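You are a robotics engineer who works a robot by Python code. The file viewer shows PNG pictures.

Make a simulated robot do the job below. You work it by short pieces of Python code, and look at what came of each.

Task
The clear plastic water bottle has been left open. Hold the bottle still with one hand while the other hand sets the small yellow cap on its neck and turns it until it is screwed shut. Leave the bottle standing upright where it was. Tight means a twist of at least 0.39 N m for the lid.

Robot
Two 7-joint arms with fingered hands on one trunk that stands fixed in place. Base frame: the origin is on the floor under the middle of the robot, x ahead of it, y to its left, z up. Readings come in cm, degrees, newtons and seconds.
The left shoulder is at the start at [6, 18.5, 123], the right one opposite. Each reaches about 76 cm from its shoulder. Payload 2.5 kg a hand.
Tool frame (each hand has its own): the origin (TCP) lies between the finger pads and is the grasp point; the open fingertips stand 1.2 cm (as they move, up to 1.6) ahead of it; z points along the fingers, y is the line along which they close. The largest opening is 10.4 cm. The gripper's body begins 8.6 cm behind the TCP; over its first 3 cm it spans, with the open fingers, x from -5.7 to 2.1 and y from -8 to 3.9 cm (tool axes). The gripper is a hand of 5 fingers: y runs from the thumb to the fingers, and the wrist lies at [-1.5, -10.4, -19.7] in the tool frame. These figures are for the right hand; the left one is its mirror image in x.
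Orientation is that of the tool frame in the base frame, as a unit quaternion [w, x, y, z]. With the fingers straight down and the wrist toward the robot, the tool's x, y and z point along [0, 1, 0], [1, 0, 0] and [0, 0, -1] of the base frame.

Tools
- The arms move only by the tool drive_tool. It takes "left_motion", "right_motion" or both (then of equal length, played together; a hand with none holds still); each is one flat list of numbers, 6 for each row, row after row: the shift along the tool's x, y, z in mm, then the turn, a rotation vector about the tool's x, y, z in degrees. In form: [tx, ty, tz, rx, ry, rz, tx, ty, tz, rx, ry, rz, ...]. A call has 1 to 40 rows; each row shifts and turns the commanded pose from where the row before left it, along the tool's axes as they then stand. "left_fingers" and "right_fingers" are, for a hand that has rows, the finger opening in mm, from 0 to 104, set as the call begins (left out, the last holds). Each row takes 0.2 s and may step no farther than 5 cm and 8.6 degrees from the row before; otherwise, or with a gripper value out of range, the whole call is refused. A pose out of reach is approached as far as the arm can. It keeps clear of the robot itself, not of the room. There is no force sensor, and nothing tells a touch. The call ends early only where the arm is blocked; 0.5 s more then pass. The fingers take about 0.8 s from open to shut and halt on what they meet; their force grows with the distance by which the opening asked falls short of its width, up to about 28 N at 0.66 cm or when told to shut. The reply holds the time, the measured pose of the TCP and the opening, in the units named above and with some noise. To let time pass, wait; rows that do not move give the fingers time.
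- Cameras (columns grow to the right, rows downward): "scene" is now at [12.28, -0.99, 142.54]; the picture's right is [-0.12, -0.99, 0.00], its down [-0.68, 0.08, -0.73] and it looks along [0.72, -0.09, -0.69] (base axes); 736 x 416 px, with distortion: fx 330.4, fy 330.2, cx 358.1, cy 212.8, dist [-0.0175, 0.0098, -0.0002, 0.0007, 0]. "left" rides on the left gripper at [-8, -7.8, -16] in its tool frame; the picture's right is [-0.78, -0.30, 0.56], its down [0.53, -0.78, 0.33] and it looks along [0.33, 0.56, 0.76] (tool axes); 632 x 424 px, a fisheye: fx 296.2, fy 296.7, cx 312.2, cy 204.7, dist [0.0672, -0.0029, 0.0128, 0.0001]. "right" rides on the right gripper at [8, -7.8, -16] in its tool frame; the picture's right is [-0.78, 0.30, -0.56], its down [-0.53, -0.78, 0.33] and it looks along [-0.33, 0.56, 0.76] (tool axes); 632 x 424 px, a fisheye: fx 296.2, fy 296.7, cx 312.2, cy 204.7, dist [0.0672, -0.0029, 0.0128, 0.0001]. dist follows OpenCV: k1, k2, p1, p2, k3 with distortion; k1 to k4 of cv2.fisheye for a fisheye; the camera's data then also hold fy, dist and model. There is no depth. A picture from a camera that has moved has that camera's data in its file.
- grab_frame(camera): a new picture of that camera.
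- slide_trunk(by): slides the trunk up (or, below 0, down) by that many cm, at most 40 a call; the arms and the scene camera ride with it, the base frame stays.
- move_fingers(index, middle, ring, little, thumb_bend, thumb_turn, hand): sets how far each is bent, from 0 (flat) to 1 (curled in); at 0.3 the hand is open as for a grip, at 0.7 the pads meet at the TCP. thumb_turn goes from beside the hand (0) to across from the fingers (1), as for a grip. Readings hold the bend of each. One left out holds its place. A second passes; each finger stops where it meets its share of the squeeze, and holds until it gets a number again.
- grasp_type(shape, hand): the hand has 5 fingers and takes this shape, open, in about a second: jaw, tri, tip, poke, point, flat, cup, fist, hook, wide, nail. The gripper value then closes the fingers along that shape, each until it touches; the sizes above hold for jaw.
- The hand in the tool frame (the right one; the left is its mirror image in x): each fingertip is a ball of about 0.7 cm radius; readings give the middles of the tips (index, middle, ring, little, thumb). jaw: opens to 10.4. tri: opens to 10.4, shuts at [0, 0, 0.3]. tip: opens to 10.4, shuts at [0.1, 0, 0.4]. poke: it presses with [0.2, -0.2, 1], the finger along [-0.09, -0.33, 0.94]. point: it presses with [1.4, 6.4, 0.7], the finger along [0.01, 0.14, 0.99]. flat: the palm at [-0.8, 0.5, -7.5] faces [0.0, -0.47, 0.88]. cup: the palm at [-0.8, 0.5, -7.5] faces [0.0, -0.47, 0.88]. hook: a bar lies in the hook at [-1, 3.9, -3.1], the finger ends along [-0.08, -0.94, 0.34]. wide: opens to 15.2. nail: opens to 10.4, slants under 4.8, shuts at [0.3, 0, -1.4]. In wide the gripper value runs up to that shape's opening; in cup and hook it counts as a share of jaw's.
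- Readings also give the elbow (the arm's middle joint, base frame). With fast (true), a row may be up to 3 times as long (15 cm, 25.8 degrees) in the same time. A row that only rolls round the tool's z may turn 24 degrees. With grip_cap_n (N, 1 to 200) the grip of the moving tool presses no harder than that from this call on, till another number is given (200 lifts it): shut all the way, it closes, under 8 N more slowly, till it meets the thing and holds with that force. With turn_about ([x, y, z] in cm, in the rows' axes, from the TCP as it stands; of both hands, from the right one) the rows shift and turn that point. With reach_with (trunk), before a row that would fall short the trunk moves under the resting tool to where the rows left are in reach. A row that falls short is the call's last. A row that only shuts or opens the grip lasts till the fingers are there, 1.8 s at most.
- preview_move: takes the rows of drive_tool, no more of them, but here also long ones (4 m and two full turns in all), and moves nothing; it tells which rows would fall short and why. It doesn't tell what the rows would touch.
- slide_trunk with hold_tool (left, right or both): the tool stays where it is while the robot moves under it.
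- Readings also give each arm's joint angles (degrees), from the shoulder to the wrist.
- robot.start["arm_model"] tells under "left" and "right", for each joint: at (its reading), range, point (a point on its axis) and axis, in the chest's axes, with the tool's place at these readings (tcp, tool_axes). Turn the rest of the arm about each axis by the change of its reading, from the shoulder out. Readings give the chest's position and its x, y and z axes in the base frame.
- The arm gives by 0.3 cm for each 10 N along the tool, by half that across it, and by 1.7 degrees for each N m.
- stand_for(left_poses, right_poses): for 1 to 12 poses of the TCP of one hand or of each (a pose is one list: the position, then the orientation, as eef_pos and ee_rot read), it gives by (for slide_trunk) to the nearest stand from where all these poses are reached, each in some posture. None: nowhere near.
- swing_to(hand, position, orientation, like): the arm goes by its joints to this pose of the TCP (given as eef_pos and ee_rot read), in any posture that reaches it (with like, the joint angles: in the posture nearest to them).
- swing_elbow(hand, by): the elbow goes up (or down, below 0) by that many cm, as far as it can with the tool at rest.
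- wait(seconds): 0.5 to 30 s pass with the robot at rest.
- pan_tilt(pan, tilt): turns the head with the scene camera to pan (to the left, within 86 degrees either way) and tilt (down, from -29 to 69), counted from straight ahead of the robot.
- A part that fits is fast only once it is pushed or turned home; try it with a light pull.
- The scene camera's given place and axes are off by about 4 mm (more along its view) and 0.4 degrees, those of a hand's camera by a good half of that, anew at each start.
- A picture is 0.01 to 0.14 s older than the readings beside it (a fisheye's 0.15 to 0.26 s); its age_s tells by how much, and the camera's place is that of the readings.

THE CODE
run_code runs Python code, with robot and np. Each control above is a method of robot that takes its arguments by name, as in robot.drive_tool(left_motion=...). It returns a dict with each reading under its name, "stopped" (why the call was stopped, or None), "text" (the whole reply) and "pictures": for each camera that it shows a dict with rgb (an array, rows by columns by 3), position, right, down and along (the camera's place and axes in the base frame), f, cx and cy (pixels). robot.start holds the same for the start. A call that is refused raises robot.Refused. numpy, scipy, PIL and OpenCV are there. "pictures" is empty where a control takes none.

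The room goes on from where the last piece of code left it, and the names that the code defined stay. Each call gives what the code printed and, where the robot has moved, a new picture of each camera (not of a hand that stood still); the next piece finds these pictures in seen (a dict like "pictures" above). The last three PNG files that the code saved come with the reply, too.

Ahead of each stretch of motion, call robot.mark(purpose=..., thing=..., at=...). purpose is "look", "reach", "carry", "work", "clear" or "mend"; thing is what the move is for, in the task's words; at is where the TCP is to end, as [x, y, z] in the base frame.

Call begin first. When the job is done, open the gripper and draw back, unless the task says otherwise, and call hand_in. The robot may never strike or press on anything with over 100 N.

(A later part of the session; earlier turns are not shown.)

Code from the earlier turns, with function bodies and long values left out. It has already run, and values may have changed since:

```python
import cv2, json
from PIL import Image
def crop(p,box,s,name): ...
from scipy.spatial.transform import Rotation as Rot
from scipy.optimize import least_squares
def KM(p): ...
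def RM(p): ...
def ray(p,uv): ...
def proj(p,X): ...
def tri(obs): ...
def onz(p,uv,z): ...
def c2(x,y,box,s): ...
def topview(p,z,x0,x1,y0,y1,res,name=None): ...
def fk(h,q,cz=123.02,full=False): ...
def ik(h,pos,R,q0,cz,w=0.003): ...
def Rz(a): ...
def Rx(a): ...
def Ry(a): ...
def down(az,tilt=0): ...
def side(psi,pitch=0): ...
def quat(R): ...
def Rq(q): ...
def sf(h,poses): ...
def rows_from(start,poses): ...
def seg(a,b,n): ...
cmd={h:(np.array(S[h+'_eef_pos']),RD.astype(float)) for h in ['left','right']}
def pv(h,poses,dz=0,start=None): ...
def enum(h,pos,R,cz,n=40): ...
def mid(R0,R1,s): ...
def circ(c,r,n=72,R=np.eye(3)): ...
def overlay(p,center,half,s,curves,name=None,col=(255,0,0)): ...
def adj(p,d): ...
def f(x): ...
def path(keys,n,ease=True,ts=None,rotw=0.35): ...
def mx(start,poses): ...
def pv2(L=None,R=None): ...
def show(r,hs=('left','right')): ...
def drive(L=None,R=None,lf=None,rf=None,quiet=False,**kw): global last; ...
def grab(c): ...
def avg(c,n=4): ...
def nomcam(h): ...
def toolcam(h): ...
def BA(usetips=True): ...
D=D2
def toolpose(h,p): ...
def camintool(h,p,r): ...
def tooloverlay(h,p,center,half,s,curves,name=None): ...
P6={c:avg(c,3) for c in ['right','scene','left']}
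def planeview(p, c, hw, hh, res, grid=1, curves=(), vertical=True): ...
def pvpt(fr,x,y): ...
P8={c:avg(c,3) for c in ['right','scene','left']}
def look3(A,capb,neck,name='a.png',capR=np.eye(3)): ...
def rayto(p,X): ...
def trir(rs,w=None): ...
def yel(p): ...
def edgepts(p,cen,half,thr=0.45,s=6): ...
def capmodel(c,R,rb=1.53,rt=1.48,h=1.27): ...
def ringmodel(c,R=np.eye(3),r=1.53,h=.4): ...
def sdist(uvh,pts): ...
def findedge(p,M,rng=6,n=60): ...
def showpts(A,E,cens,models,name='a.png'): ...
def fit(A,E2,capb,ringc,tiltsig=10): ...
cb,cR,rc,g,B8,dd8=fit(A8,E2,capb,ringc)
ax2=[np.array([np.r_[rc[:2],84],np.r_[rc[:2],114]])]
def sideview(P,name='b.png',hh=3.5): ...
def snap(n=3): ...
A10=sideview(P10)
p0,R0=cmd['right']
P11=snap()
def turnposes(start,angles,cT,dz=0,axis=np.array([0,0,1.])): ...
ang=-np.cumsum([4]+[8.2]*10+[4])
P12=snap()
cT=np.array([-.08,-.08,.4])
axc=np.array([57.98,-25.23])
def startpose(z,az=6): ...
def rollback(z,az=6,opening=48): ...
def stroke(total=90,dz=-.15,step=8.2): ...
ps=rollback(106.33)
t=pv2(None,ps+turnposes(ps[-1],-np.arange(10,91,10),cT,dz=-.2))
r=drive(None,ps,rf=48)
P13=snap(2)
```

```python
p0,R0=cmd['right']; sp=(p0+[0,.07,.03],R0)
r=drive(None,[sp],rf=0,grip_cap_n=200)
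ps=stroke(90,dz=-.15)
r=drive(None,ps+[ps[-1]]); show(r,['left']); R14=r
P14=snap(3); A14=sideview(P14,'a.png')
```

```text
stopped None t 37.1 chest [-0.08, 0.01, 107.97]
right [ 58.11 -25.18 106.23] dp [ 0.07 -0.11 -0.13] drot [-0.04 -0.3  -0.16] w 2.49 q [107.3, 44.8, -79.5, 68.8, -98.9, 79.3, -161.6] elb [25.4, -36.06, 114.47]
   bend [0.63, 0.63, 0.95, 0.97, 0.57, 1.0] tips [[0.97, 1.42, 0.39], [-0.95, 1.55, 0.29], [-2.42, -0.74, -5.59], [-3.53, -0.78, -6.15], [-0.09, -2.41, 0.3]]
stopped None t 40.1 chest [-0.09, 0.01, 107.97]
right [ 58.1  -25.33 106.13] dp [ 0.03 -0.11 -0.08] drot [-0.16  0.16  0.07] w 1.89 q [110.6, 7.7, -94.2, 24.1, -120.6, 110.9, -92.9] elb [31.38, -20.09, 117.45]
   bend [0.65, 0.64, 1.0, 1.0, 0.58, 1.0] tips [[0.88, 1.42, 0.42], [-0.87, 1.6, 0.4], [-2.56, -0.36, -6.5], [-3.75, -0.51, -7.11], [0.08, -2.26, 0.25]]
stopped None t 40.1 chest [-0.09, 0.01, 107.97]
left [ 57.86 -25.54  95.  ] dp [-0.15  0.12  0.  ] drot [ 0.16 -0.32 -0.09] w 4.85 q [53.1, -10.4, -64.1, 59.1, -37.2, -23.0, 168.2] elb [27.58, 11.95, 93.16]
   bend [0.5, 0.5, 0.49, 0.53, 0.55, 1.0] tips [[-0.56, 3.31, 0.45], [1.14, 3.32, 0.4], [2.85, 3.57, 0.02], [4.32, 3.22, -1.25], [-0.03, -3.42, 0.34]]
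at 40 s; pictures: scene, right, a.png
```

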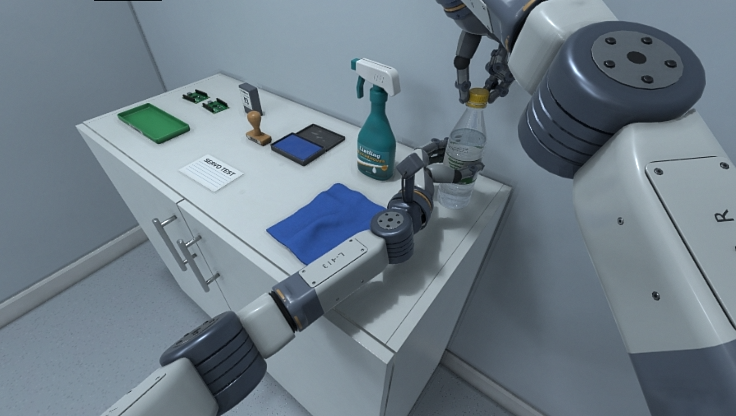

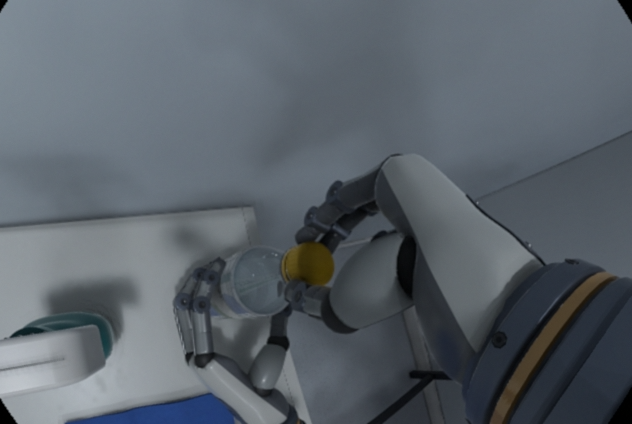

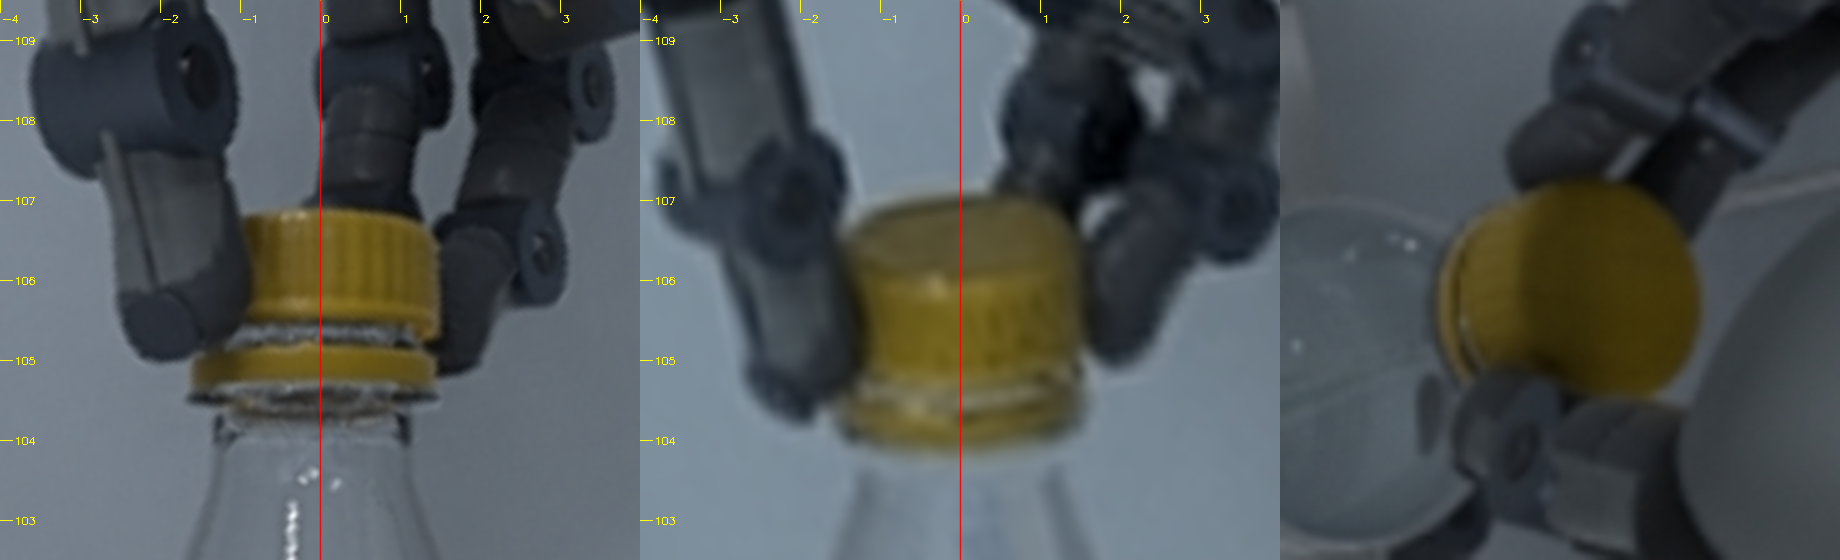

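```python
def gap(P,u0=-.2,u1=.9):
    A=adj(adj(P['left'],D['left']),dd8['left'])
    im,fr=planeview(A,np.r_[rc[:2],106],2,2,.01,grid=0); a=im.astype(float); Y=((a[...,0]+a[...,1])/2-a[...,2])[:,int((u0+2)/.01):int((u1+2)/.01)].mean(1)
    th=(np.percentile(Y,85)+np.percentile(Y,5))/2; i=np.where(np.diff((Y>th).astype(int)))[0]; z=108-.01*(i+(th-Y[i])/(Y[i+1]-Y[i])); return z.round(3)
def label(P):
    A=adj(adj(P['left'],D['left']),dd8['left']); return planeview(A,np.r_[rc[:2],95],4,3,.025,curves=ax2)[0]
for P in [P11,P12,P13,P14]: print(gap(P).tolist())
def cycle(z,dz=-.08,total=90):
    ps=rollback(z); ps[-1]=(ps[-1][0]+[0,.07,0],ps[-1][1])
    r=drive(None,ps,rf=48,quiet=True); assert r['stopped'] is None
    sp=cmd['right']
    r=drive(None,[sp]*3,rf=0)
    ps=stroke(total,dz=dz); r=drive(None,ps+[ps[-1]]); show(r,['left']); return r
R15=cycle(106.3)
P15=snap(3); A15=sideview(P15,'a.png'); print(gap(P15).tolist())
Image.fromarray(np.hstack([label(P) for P in [P8,P12,P14,P15]])).save('b.png')
```

```text
[107.091, 105.712, 105.216, 104.754]
[106.935, 105.574, 105.178, 104.729]
[106.952, 105.591, 105.198, 104.751]
[106.869, 105.501, 105.195, 104.755]
stopped None t 45.3 chest [-0.09, 0.01, 107.97]
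right [ 58.25 -25.11 106.36] dp [ 0.21 -0.04  0.06] drot [-0.05 -0.14 -0.  ] w 1.61 q [107.7, 44.7, -80.0, 68.3, -98.5, 79.0, -161.9] elb [25.53, -36.16, 114.69]
   bend [0.65, 0.64, 0.98, 0.99, 0.58, 1.0] tips [[1.12, 1.26, 0.41], [-0.72, 1.56, 0.38], [-2.46, -0.76, -5.96], [-3.61, -0.78, -6.63], [0.02, -2.35, 0.3]]
stopped None t 48.3 chest [-0.11, 0.01, 107.97]
right [ 58.13 -25.38 106.17] dp [ 0.06 -0.16 -0.05] drot [-0.25 -0.19  0.31] w 1.59 q [110.7, 7.5, -94.8, 23.8, -120.2, 110.4, -92.9] elb [31.59, -20.12, 117.18]
   bend [0.66, 0.64, 1.0, 1.0, 0.58, 1.0] tips [[0.86, 1.26, 0.4], [-1.17, 1.48, 0.44], [-2.48, -0.52, -6.57], [-3.71, -0.63, -7.04], [-0.72, -2.34, 0.2]]
stopped None t 48.3 chest [-0.11, 0.01, 107.97]
left [ 57.81 -25.56  95.01] dp [-0.2   0.1   0.01] drot [ 0.21 -0.26 -0.5 ] w 4.85 q [53.2, -10.2, -64.2, 59.0, -36.9, -22.5, 168.3] elb [27.46, 11.82, 93.11]
   bend [0.5, 0.5, 0.49, 0.53, 0.54, 1.0] tips [[-0.46, 3.23, 0.43], [1.14, 3.32, 0.4], [2.81, 3.49, 0.04], [4.19, 3.19, -1.18], [-0.03, -3.42, 0.34]]
[106.824, 105.445, 105.225, 104.763]
at 48 s; pictures: scene, right, a.png, b.png
```

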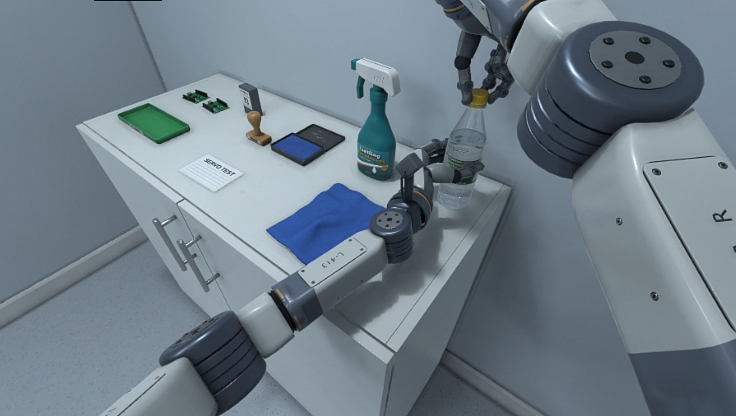

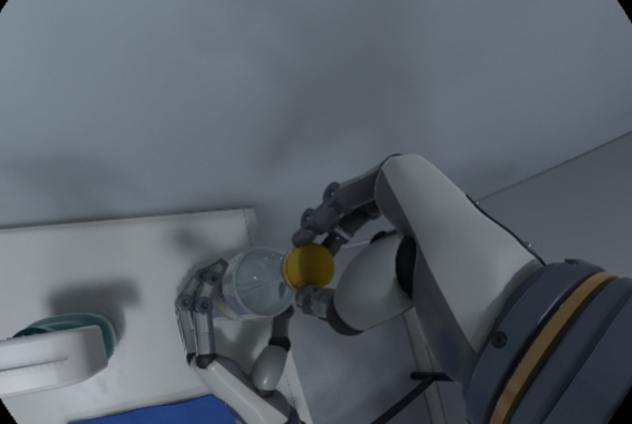

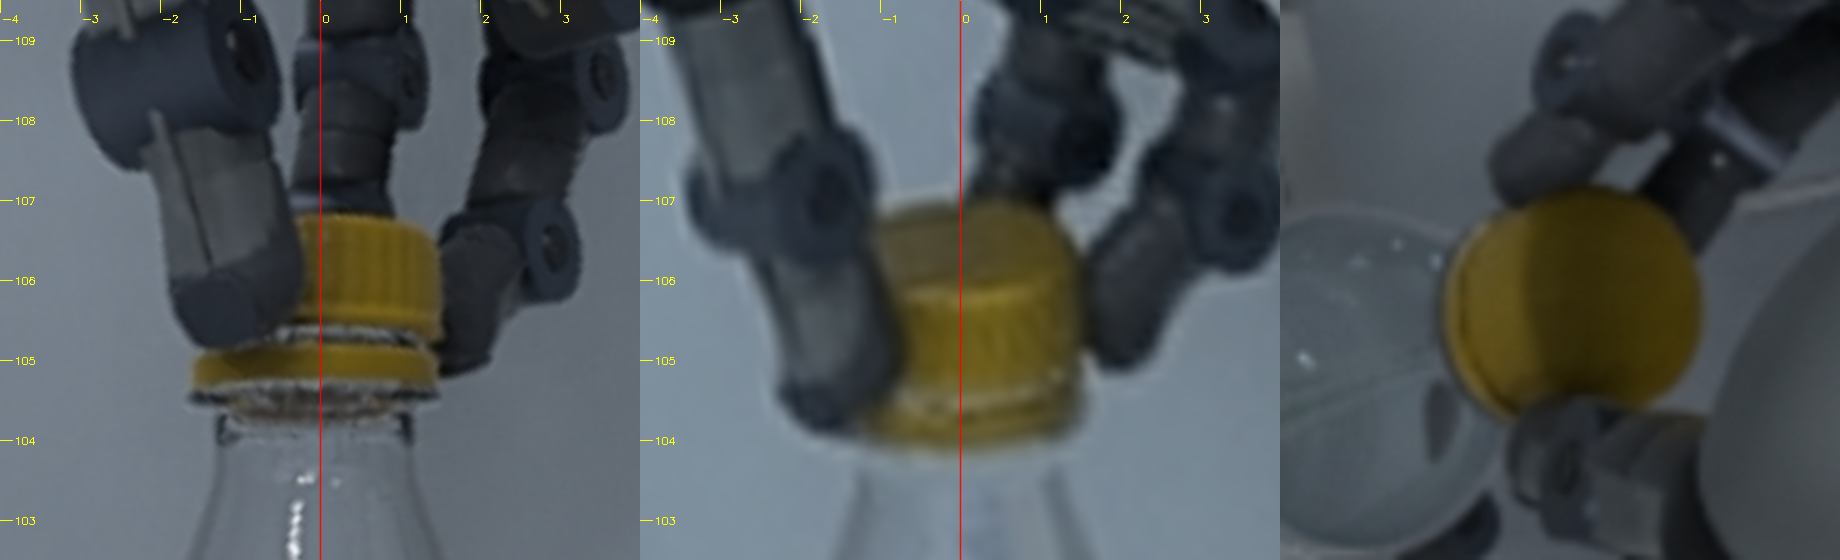

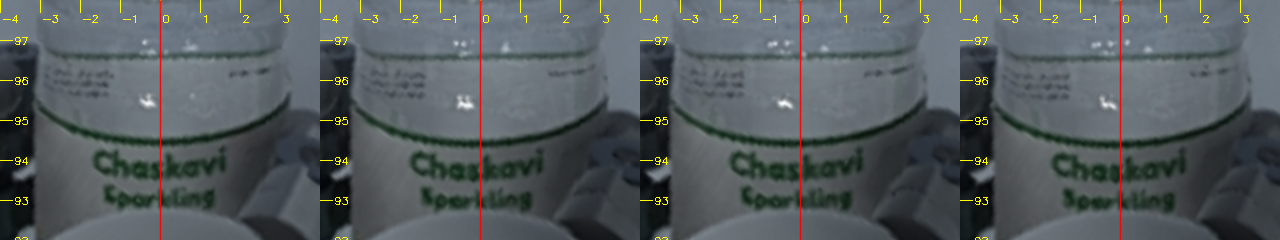

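```python
def yawof(h,P,Pref): return np.degrees(Rot.from_matrix(RM(P[h])@RM(Pref[h]).T).as_rotvec())
def bgreg(h,P,Pref,mask):
    a=cv2.cvtColor(Pref[h]['rgb'],cv2.COLOR_RGB2GRAY); b=cv2.cvtColor(P[h]['rgb'],cv2.COLOR_RGB2GRAY)
    b=np.clip(b*(a[mask>0].mean()/b[mask>0].mean()),0,255).astype(np.uint8)
    f0=cv2.goodFeaturesToTrack(a,150,.02,5,mask=mask); f1,st,er=cv2.calcOpticalFlowPyrLK(a,b,f0,None,winSize=(13,13),maxLevel=2)
    f0=f0[st[:,0]==1,0]; f1=f1[st[:,0]==1,0]; p=adj(Pref[h],D[h]); X=[]
    for uv in f0:
        o,d=ray(p,uv); cand=[]
        if d[2]<-.02: cand.append((85.1-o[2])/d[2])
        n=np.array([1,-1,0]); 
        if n@d>.02: cand.append((98.8-n@o)/(n@d))
        s=min(cand) if cand else 60
        c=np.array([70,-12.5]); sb=(c-o[:2])@d[:2]/(d[:2]@d[:2]); Q=o+sb*d
        if sb>0 and np.linalg.norm(Q[:2]-c)<(4.7 if Q[2]<100 else 6) and 85<Q[2]<108.5: s=min(s,sb-1.5)
        X.append(o+s*d)
    X=np.array(X); tcp=np.r_[axc,95 if h=='left' else 106]
    def f(x):
        Rr=Rot.from_rotvec(np.radians(x[3:])).as_matrix(); q=dict(p); q['position']=tcp+x[:3]+Rr@(p['position']-tcp); q['right'],q['down'],q['along']=(Rr@RM(p)).T
        return np.r_[((proj(q,X)-f1)/.15).ravel(),x[:3]/.1]
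    r=least_squares(f,np.zeros(6),loss='cauchy'); return r.x,np.sqrt(np.diag(np.linalg.inv(r.jac.T@r.jac)))[5],len(X)
mL=np.zeros((424,632),np.uint8); cv2.fillPoly(mL,[np.array([[30,10],[330,5],[200,140],[150,195],[80,245],[5,260],[5,40]])],255); cv2.fillPoly(mL,[np.array([[200,385],[290,365],[280,420],[190,420]])],255)
mR=np.zeros((424,632),np.uint8); cv2.fillPoly(mR,[np.array([[5,180],[275,180],[270,235],[165,255],[160,420],[30,420],[5,380]])],255); cv2.fillPoly(mR,[np.array([[490,190],[628,120],[628,150],[510,205]])],255)
for nm,P in [('11',P11),('12',P12),('14',P14),('15',P15)]:
    print(nm,'left',yawof('left',P,P13),bgreg('left',P,P13,mL))
print('right',yawof('right',P15,P14),bgreg('right',P15,P14,mR))
```

```text
11 left [-0.1  -0.08  0.01] (array([-0.03, -0.01,  0.02,  0.  , -0.04, -0.  ]), np.float64(0.022371788068648358), 63)
12 left [-0.06  0.04 -0.06] (array([ 0.  ,  0.02,  0.02, -0.08,  0.07, -0.04]), np.float64(0.02284619724466525), 62)
14 left [-0.03 -0.08 -0.05] (array([ 0.  ,  0.03,  0.01, -0.03, -0.04, -0.07]), np.float64(0.02387358289216713), 62)
15 left [-0.16 -0.02 -0.35] (array([ 0.01,  0.05, -0.01, -0.1 ,  0.01, -0.41]), np.float64(0.026669030692207555), 62)
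right [-0.1  -0.18  0.2 ] (array([ 0.01,  0.12,  0.05, -0.02, -0.3 , -0.31]), np.float64(0.06293256724536113), 26)
at 48 s; pictures: none, as the robot has not moved
```

```python
ps=rollback(106.25); ps[-1]=(ps[-1][0]+[-.05,.07,0],ps[-1][1])
r=drive(None,ps,rf=48); assert r['stopped'] is None
P16=snap(3); print('free',gap(P16).tolist(),bgreg('left',P16,P13,mL))
sp=cmd['right']
r=drive(None,[sp]*3,rf=0); R17=r; P17=snap(3); print('gripped',bgreg('left',P17,P16,mL))
ps=stroke(40,dz=-.03,step=6.5); r=drive(None,ps+[ps[-1]]); show(r,['left']); R18=r
P18=snap(3); A18=sideview(P18,'a.png'); print(gap(P18).tolist(),bgreg('left',P18,P16,mL),yawof('left',P18,P16))
Image.fromarray(np.hstack([label(P) for P in [P8,P15,P16,P18]])).save('b.png')
_=sideview(P16,'c.png')
```

```text
stopped None t 51.3 chest [-0.09, 0.02, 107.97]
right [ 58.08 -25.13 106.2 ] dp [ 0.09 -0.06 -0.05] drot [-0.12 -0.22 -0.09] w 4.82 q [107.8, 45.0, -80.6, 68.8, -98.1, 78.8, -161.6] elb [25.7, -36.04, 114.46]
   bend [0.51, 0.51, 0.95, 0.96, 0.52, 1.0] tips [[0.84, 3.08, 0.43], [-0.84, 3.11, 0.41], [-2.43, -0.68, -5.49], [-3.79, -0.79, -6.22], [0.03, -3.23, 0.21]]
free [106.946, 105.564, 105.347, 104.894] (array([-0.01, -0.02,  0.03, -0.03, -0.04,  0.  ]), np.float64(0.021852216212383535), 63)
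stopped None t 53.2 chest [-0.09, 0.01, 107.97]
right [ 58.07 -25.14 106.16] dp [ 0.08 -0.07 -0.09] drot [ 0.12 -0.13 -0.32] w 2.07 q [107.8, 45.0, -80.6, 68.9, -98.1, 78.8, -161.5] elb [25.7, -36.04, 114.46]
   bend [0.63, 0.63, 0.99, 1.0, 0.6, 1.0] tips [[0.88, 1.73, 0.41], [-0.89, 1.67, 0.4], [-2.5, -0.69, -6.12], [-3.57, -0.66, -6.67], [-0.02, -2.12, 0.28]]
gripped (array([ 0.05,  0.01, -0.01, -0.01,  0.05, -0.03]), np.float64(0.02471748033076157), 61)
stopped None t 55.3 chest [-0.08, 0.0, 107.97]
right [ 58.15 -25.34 106.2 ] dp [ 0.11 -0.21 -0.02] drot [-0.08 -0.41  0.62] w 1.73 q [111.6, 36.7, -88.0, 70.1, -113.8, 93.1, -118.3] elb [27.19, -33.02, 116.28]
   bend [0.65, 0.62, 1.0, 1.0, 0.59, 1.0] tips [[0.94, 1.44, 0.28], [-0.97, 1.77, 0.39], [-2.49, -0.56, -6.57], [-3.67, -0.42, -6.99], [-0.71, -1.97, 0.21]]
stopped None t 55.3 chest [-0.08, 0.0, 107.97]
left [ 57.8  -25.71  95.06] dp [-0.21 -0.05  0.06] drot [ 0.26 -0.19 -0.9 ] w 4.81 q [53.4, -10.2, -64.3, 58.9, -36.5, -22.1, 168.2] elb [27.82, 12.09, 92.78]
   bend [0.5, 0.5, 0.49, 0.52, 0.54, 1.0] tips [[-0.55, 3.38, 0.37], [1.14, 3.32, 0.4], [2.81, 3.45, 0.04], [4.15, 3.38, -1.27], [-0.03, -3.42, 0.34]]
[106.858, 105.483, 105.337, 104.802] (array([ 0.01, -0.09, -0.03,  0.03, -0.02, -0.74]), np.float64(0.028503739400193503), 61) [ 0.06  0.05 -0.79]
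at 55 s; pictures: scene, right, a.png, b.png, c.png
```

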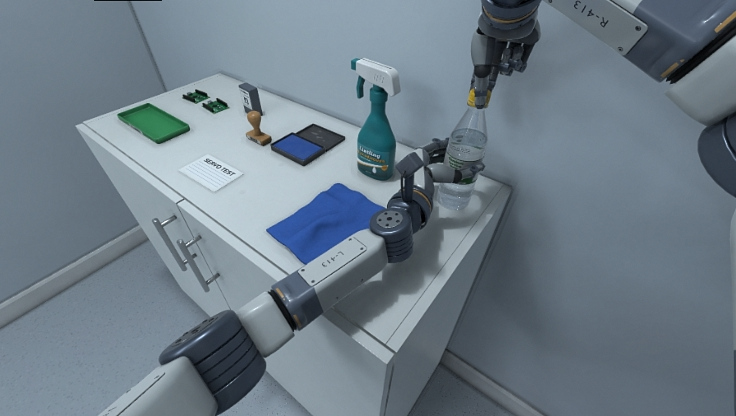

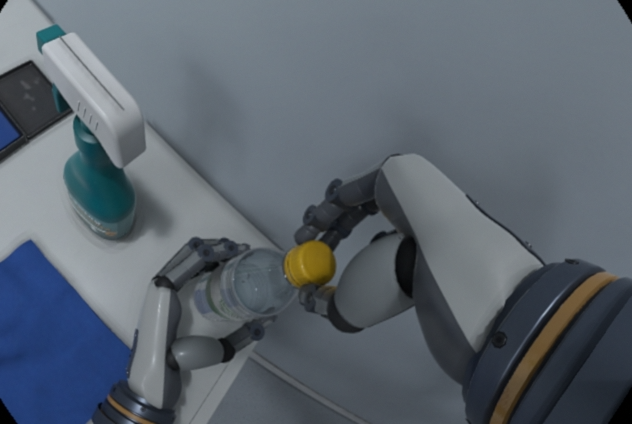

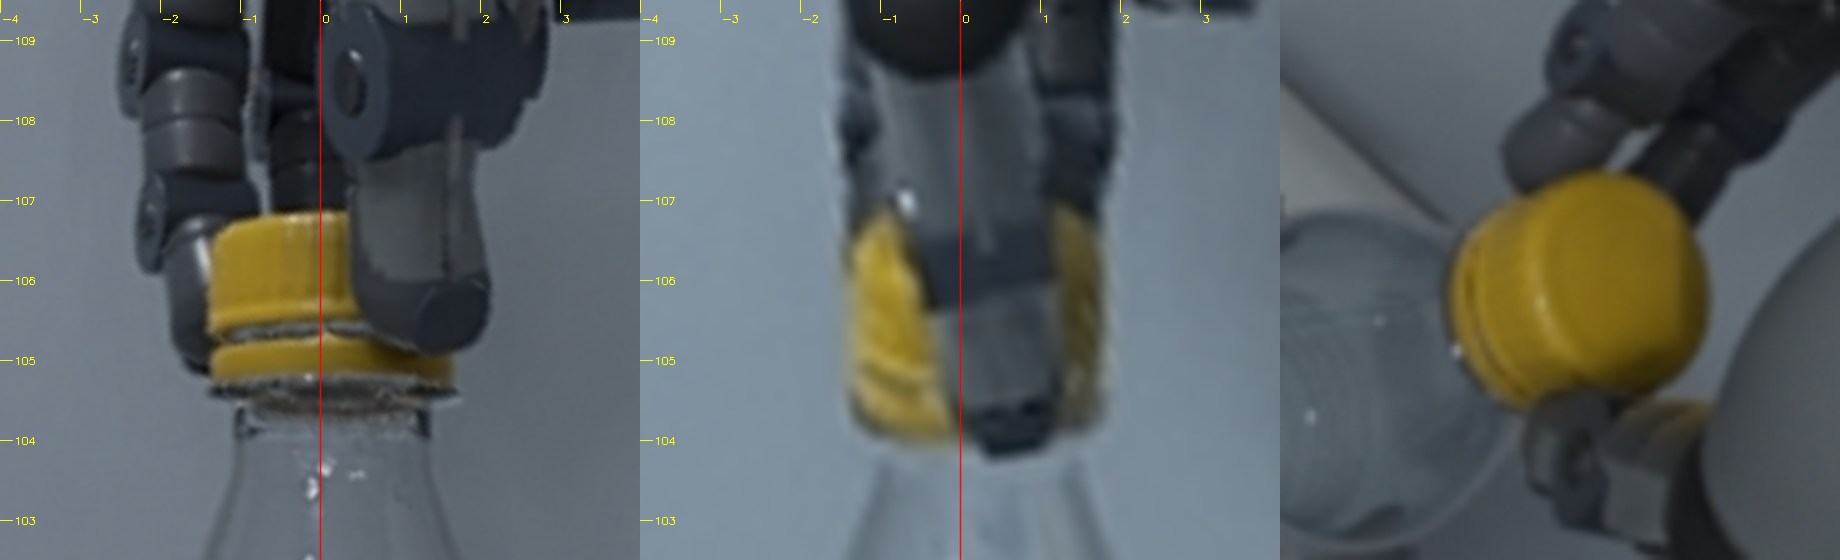

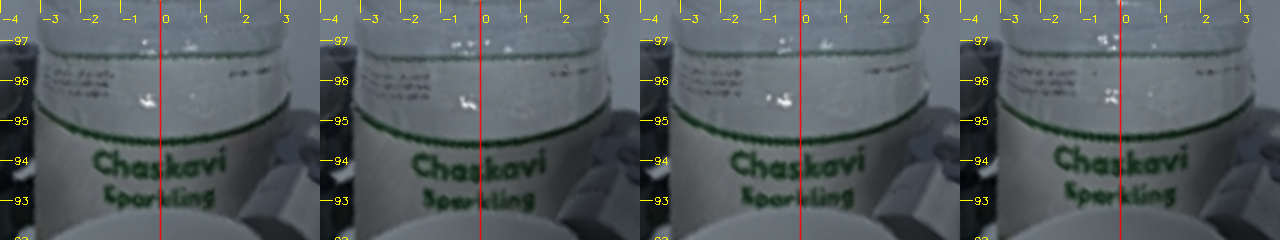

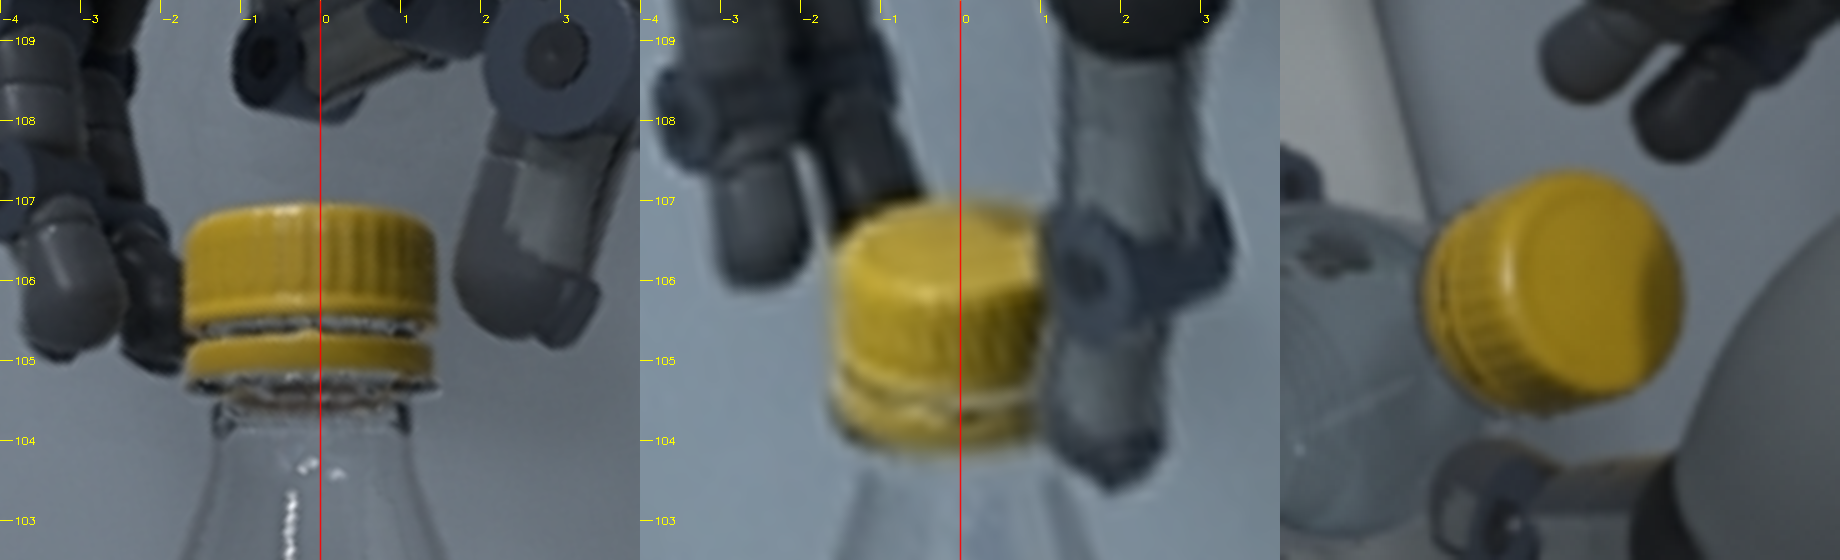

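```python
ps=turnposes(cmd['right'],-np.array([4,9,15,20.]),cT,dz=-.01); r=drive(None,ps+[ps[-1]]); show(r,['left']); R19=r
P19=snap(3); A19=sideview(P19,'a.png'); print(gap(P19,-.9,-.2).tolist(),gap(P18,-.9,-.2).tolist(),gap(P16,-.9,-.2).tolist(),bgreg('left',P19,P16,mL),yawof('left',P19,P16))
Image.fromarray(np.hstack([label(P) for P in [P8,P16,P18,P19]])).save('b.png')
```

```text
stopped None t 56.6 chest [-0.09, 0.0, 107.97]
right [ 58.08 -25.23 106.06] dp [ 0.04 -0.06 -0.15] drot [ 0.14 -0.34  1.09] w 1.68 q [112.0, 28.7, -90.7, 60.9, -116.6, 101.9, -103.5] elb [28.7, -29.78, 117.35]
   bend [0.66, 0.62, 1.0, 1.0, 0.59, 1.0] tips [[0.81, 1.27, 0.34], [-0.97, 1.77, 0.39], [-2.49, -0.56, -6.57], [-3.67, -0.42, -6.99], [-1.16, -2.04, 0.26]]
stopped None t 56.6 chest [-0.09, 0.0, 107.97]
left [ 57.76 -25.65  95.04] dp [-0.25  0.01  0.04] drot [ 0.18 -0.44 -1.37] w 4.81 q [53.5, -10.1, -64.3, 58.9, -36.6, -21.5, 168.2] elb [27.9, 12.17, 93.03]
   bend [0.5, 0.5, 0.49, 0.52, 0.55, 1.0] tips [[-0.55, 3.38, 0.37], [1.14, 3.32, 0.4], [2.67, 3.63, -0.03], [4.15, 3.38, -1.27], [-0.03, -3.42, 0.34]]
[106.752, 105.442, 105.244, 104.811] [106.806, 105.479, 105.253, 104.84] [106.924, 105.558, 105.329, 104.895] (array([-0.01, -0.06, -0.02,  0.02, -0.01, -1.16]), np.float64(0.02630297413207437), 61) [-0.05  0.03 -1.21]
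at 57 s; pictures: scene, right, a.png, b.png
```

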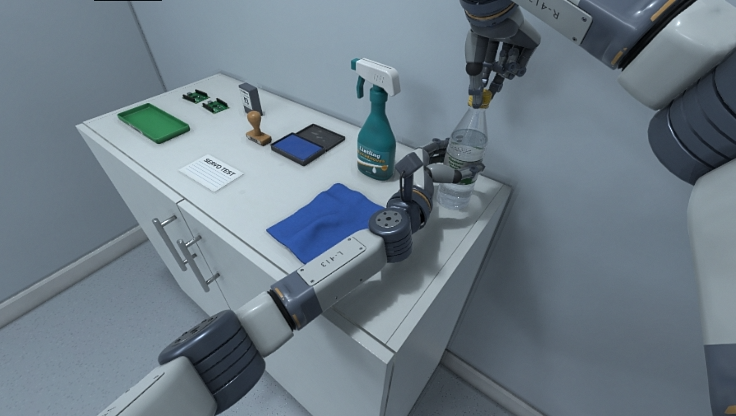

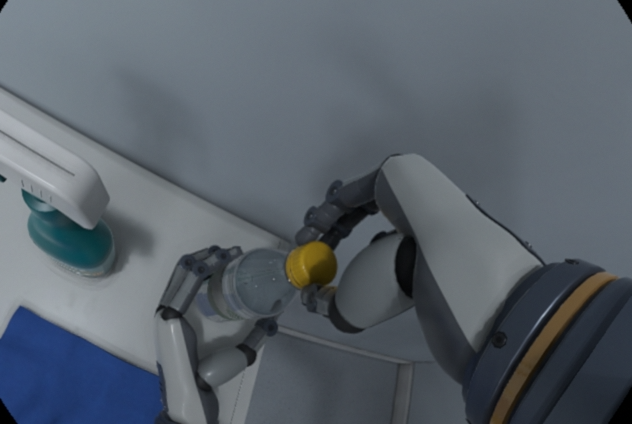

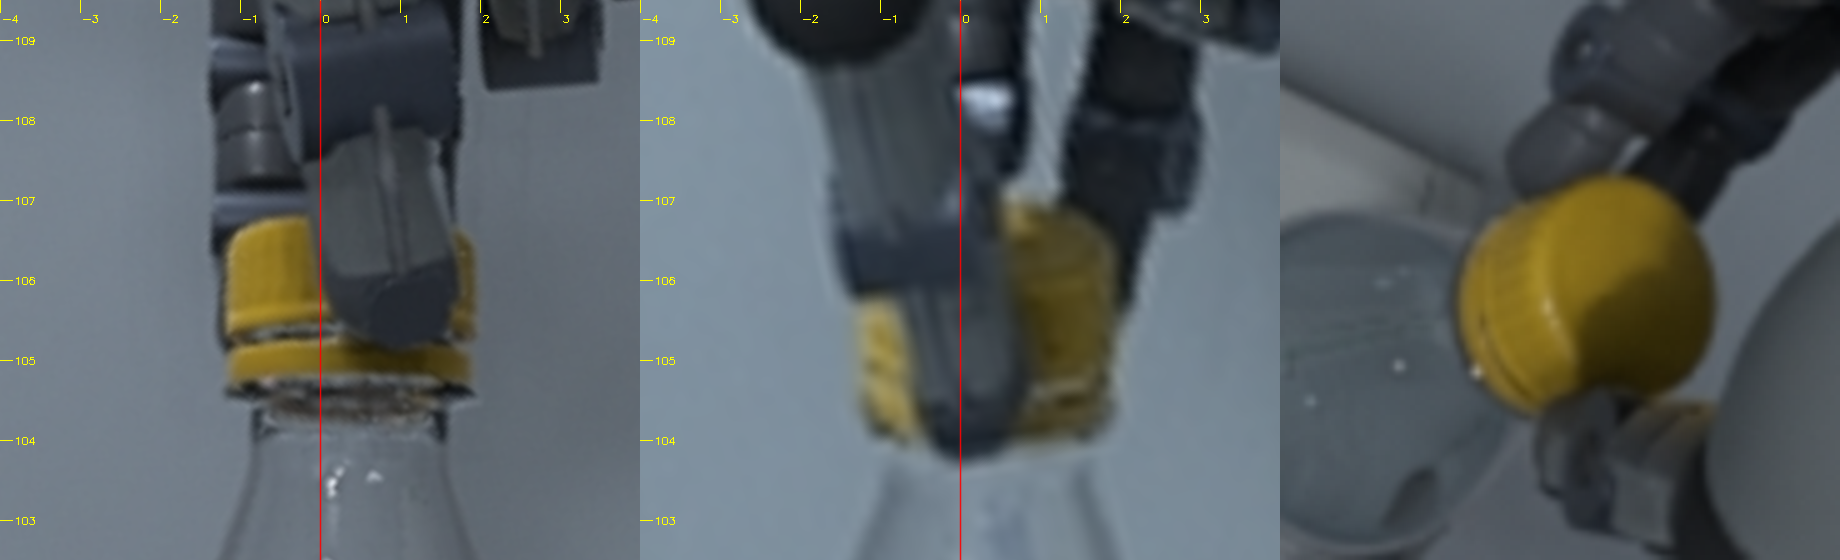

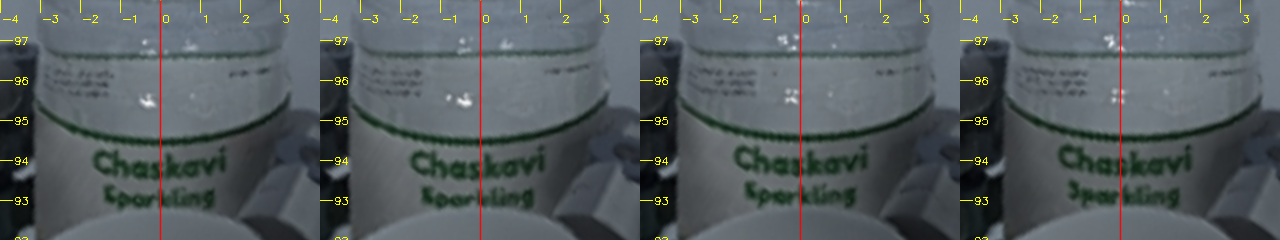

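```python
p0,R0=cmd['right']
end=(np.array([46,-25,114.]),down(-25,1))
ps=[(p0,R0)]*3+path([cmd['right'],(p0+[-.3,0,4.5],down(-50,1)),end],10)
t=pv2(None,ps); print(t); assert 'every row' in t
robot.mark(purpose='clear',thing='small yellow cap',at=list(map(float,end[0])))
r=drive(None,ps,rf=70); show(r,['left'])
P20=snap(3); A20=sideview(P20,'a.png'); print(gap(P20).tolist(),bgreg('left',P20,P16,mL))
A6b={c:adj(adj(P6[c],D[c]),dd8[c]) for c in P6}
Image.fromarray(np.hstack([planeview(A['scene'],np.r_[rc[:2],96],6,14,.035,curves=ax2)[0] for A in [A6b,A10,A20]]+[planeview(A['left'],np.r_[rc[:2],96],6,14,.035,curves=ax2)[0] for A in [A10,A20]])).save('b.png')
```

```text
every row is in reach
right fingertips at the last pose, as now bent (base frame): [[47.6, -24.9, 113.7], [47.3, -26.8, 113.6], [44.4, -27.1, 120.6], [43.9, -28.2, 121.0], [43.8, -25.2, 113.7]]
stopped None t 60.5 chest [0.03, 0.02, 107.86]
right [ 45.92 -24.98 114.11] dp [-0.08  0.02  0.11] drot [-0.18 -0.29  0.09] w 6.95 q [128.6, 50.5, -86.8, 93.6, -99.2, 105.7, -118.9] elb [20.61, -38.28, 119.71]
   bend [0.43, 0.43, 0.95, 0.96, 0.43, 0.99] tips [[0.88, 4.19, 0.39], [-0.92, 4.24, 0.42], [-2.49, -0.67, -5.44], [-3.72, -0.75, -6.24], [0.01, -4.34, 0.35]]
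stopped None t 60.5 chest [0.03, 0.02, 107.86]
left [ 57.91 -25.65  94.96] dp [-0.1   0.01 -0.04] drot [ 0.26 -0.19 -0.09] w 4.77 q [53.3, -10.4, -64.3, 59.3, -36.6, -23.3, 167.9] elb [27.48, 12.22, 92.89]
   bend [0.5, 0.5, 0.49, 0.52, 0.55, 1.0] tips [[-0.66, 3.24, 0.43], [1.14, 3.32, 0.4], [2.67, 3.63, -0.03], [4.26, 3.25, -1.15], [-0.03, -3.42, 0.34]]
[106.868, 105.502, 105.3, 104.853] (array([-0.  ,  0.03, -0.01,  0.02,  0.06,  0.  ]), np.float64(0.01993878787961146), 61)
at 60 s; pictures: scene, right, a.png, b.png
```

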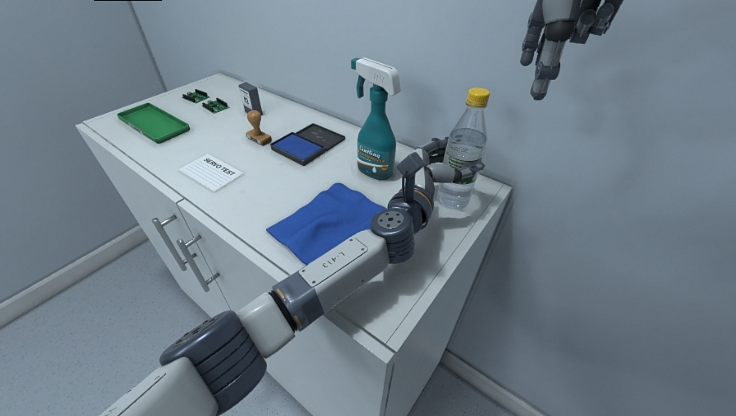

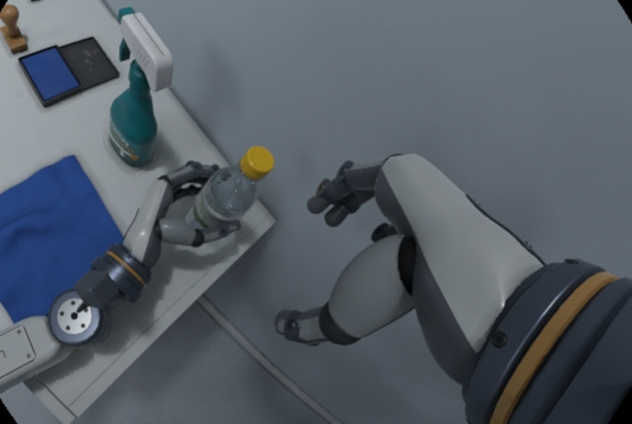

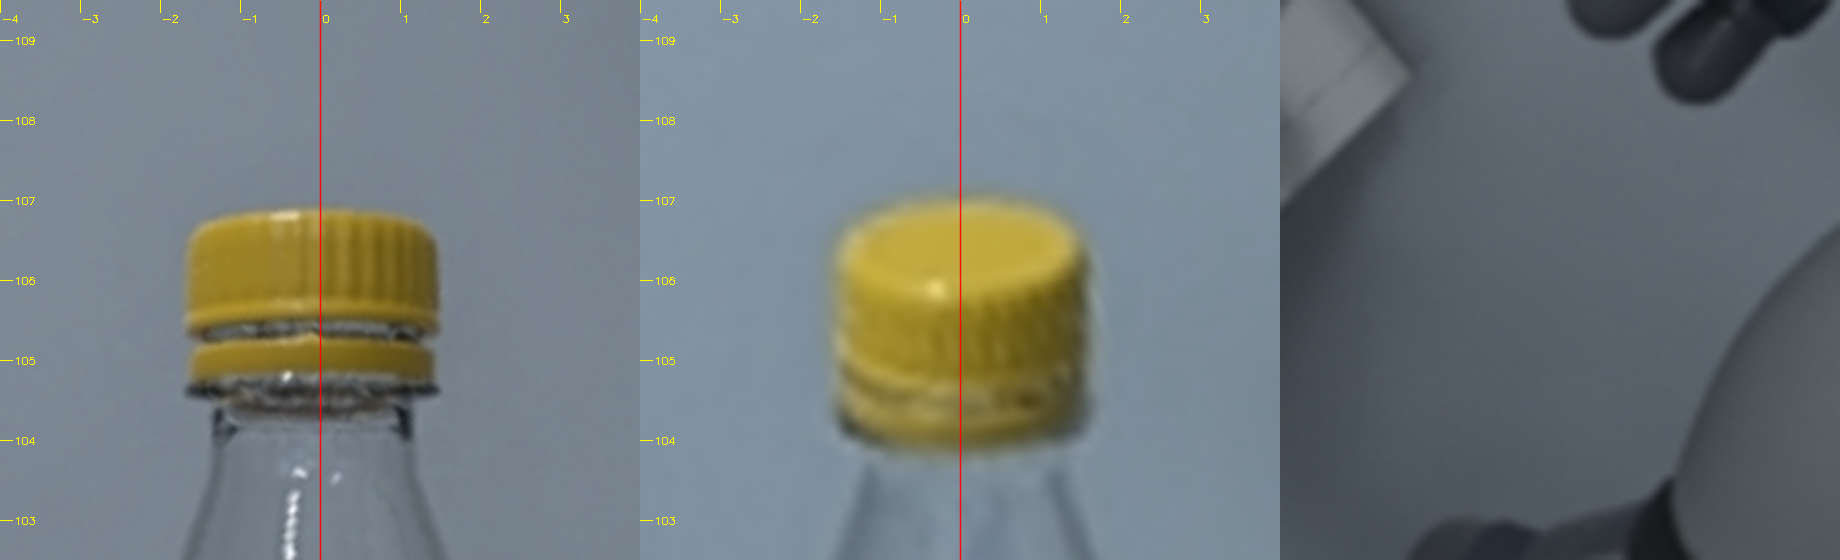

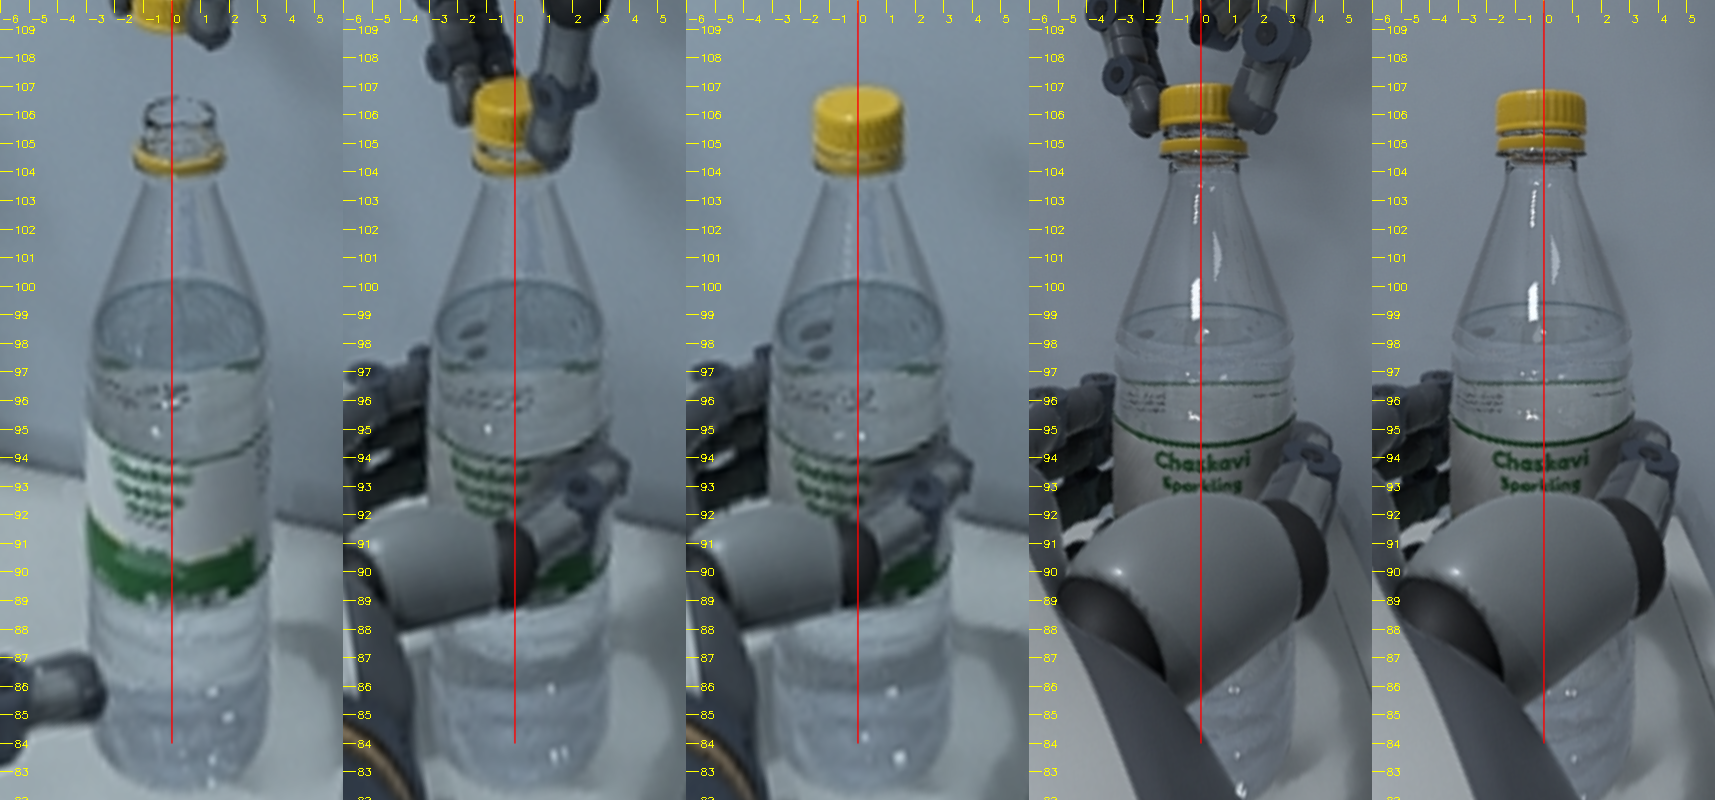

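```python
p0,R0=cmd['left']
end=(p0-13*R0[:,2]+[-2.5,0,2.5],R0)
ps=[(p0+[0,0,-.05],R0)]*4+path([cmd['left'],(p0-6*R0[:,2],R0),end],9)
t=pv2(ps,None); print(t); assert 'every row' in t
robot.mark(purpose='clear',thing='clear plastic water bottle',at=list(map(float,end[0])))
r=drive(ps,None,lf=100)
P21=snap(3); A21={c:adj(adj(P21[c],D[c]),dd8[c]) for c in P21}
Image.fromarray(np.hstack([planeview(A[c],np.r_[rc[:2],96],6,14,.035,curves=ax2)[0] for c in ['scene','left'] for A in [A6b,A21]])).save('b.png')
Image.fromarray(np.vstack([P6['scene']['rgb'],P21['scene']['rgb']])).save('a.png')
```

```text
every row is in reach
left fingertips at the last pose, as now bent (base frame): [[54.8, -12.7, 98.1], [54.9, -12.7, 96.4], [55.0, -12.2, 94.8], [54.4, -11.1, 93.2], [48.5, -14.5, 97.5]]
stopped None t 64.4 chest [0.1, 0.06, 108.05]
left [ 51.76 -13.34  97.37] dp [ 0.05 -0.11 -0.13] drot [ 0.24 -0.08  0.02] w 9.57 q [42.3, 17.7, -59.8, 103.5, -15.5, -34.6, 147.3] elb [24.54, 25.14, 89.11]
   bend [0.34, 0.32, 0.31, 0.32, 0.35, 0.97] tips [[-0.61, 5.21, 0.53], [1.13, 5.69, 0.46], [2.76, 5.7, 0.03], [4.31, 5.63, -1.93], [0.03, -5.8, 0.26]]
at 64 s; pictures: scene, left, b.png, a.png
```

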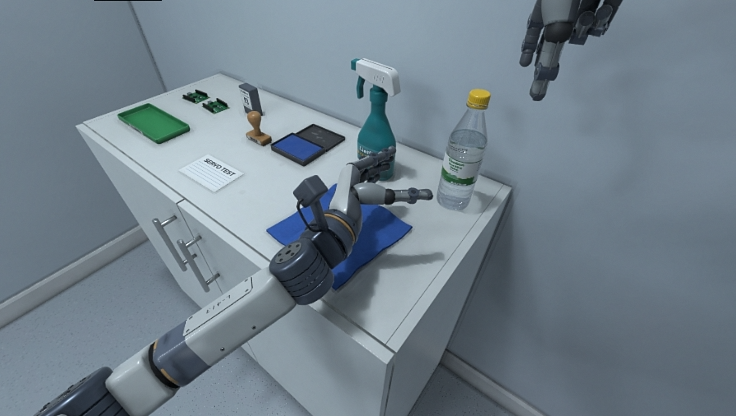

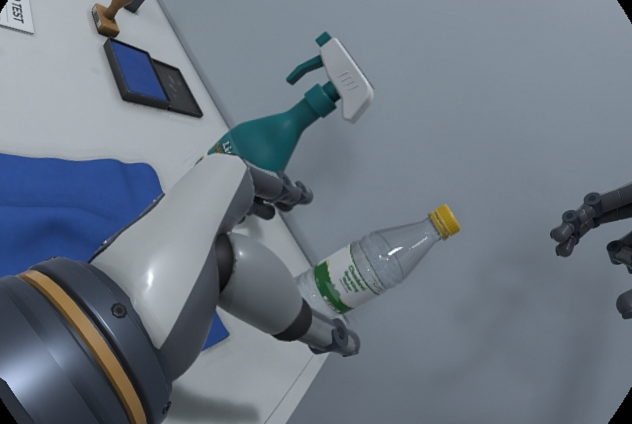

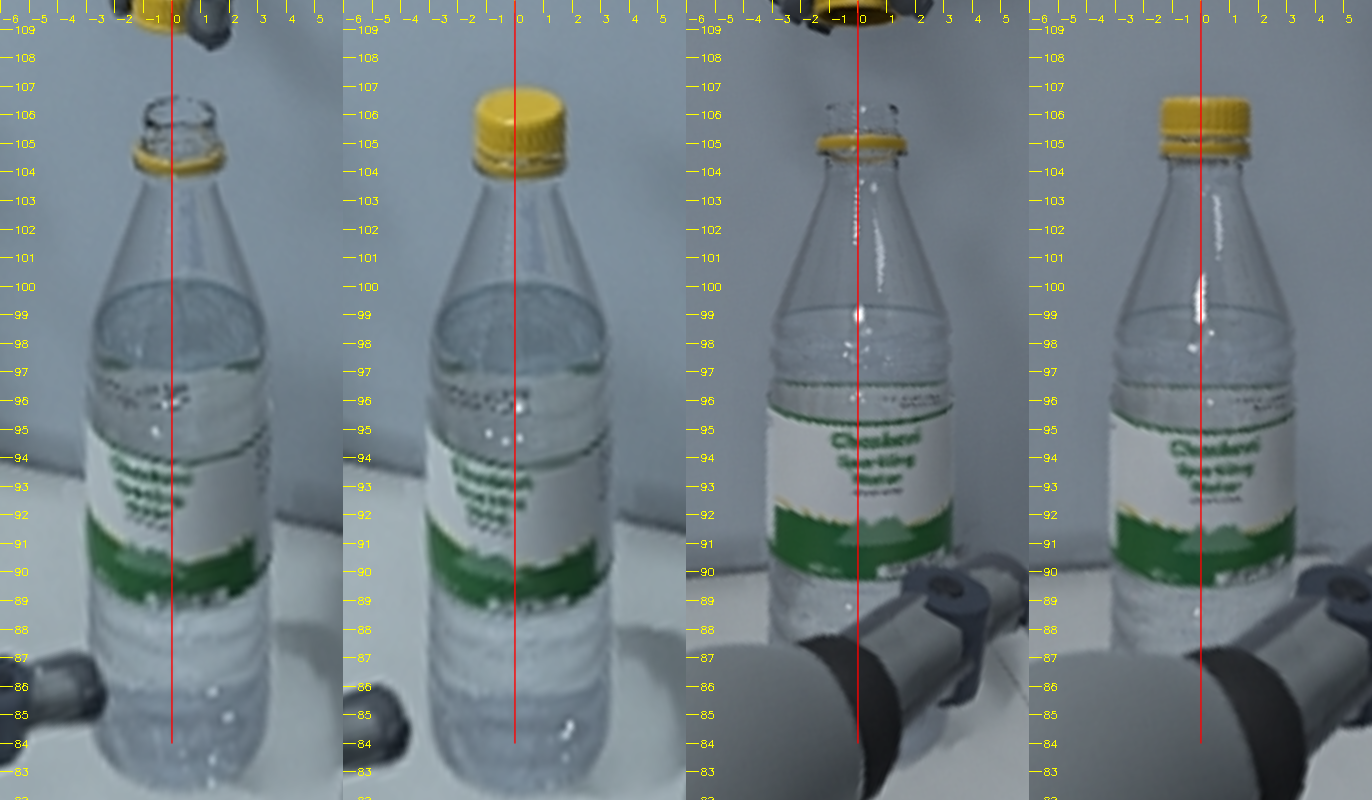

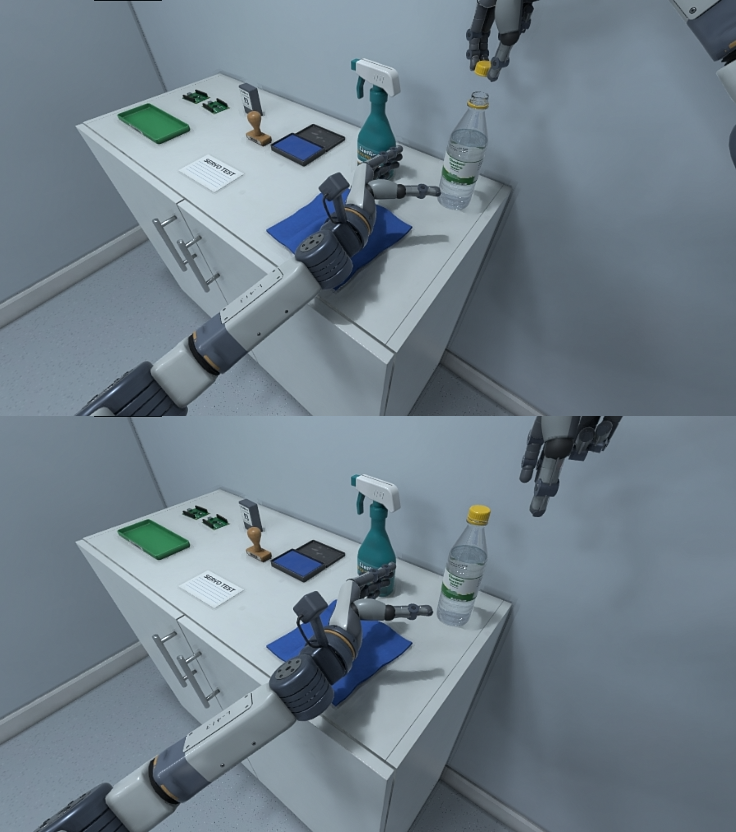

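Request:
hand_in()

```text
Handed in.
```

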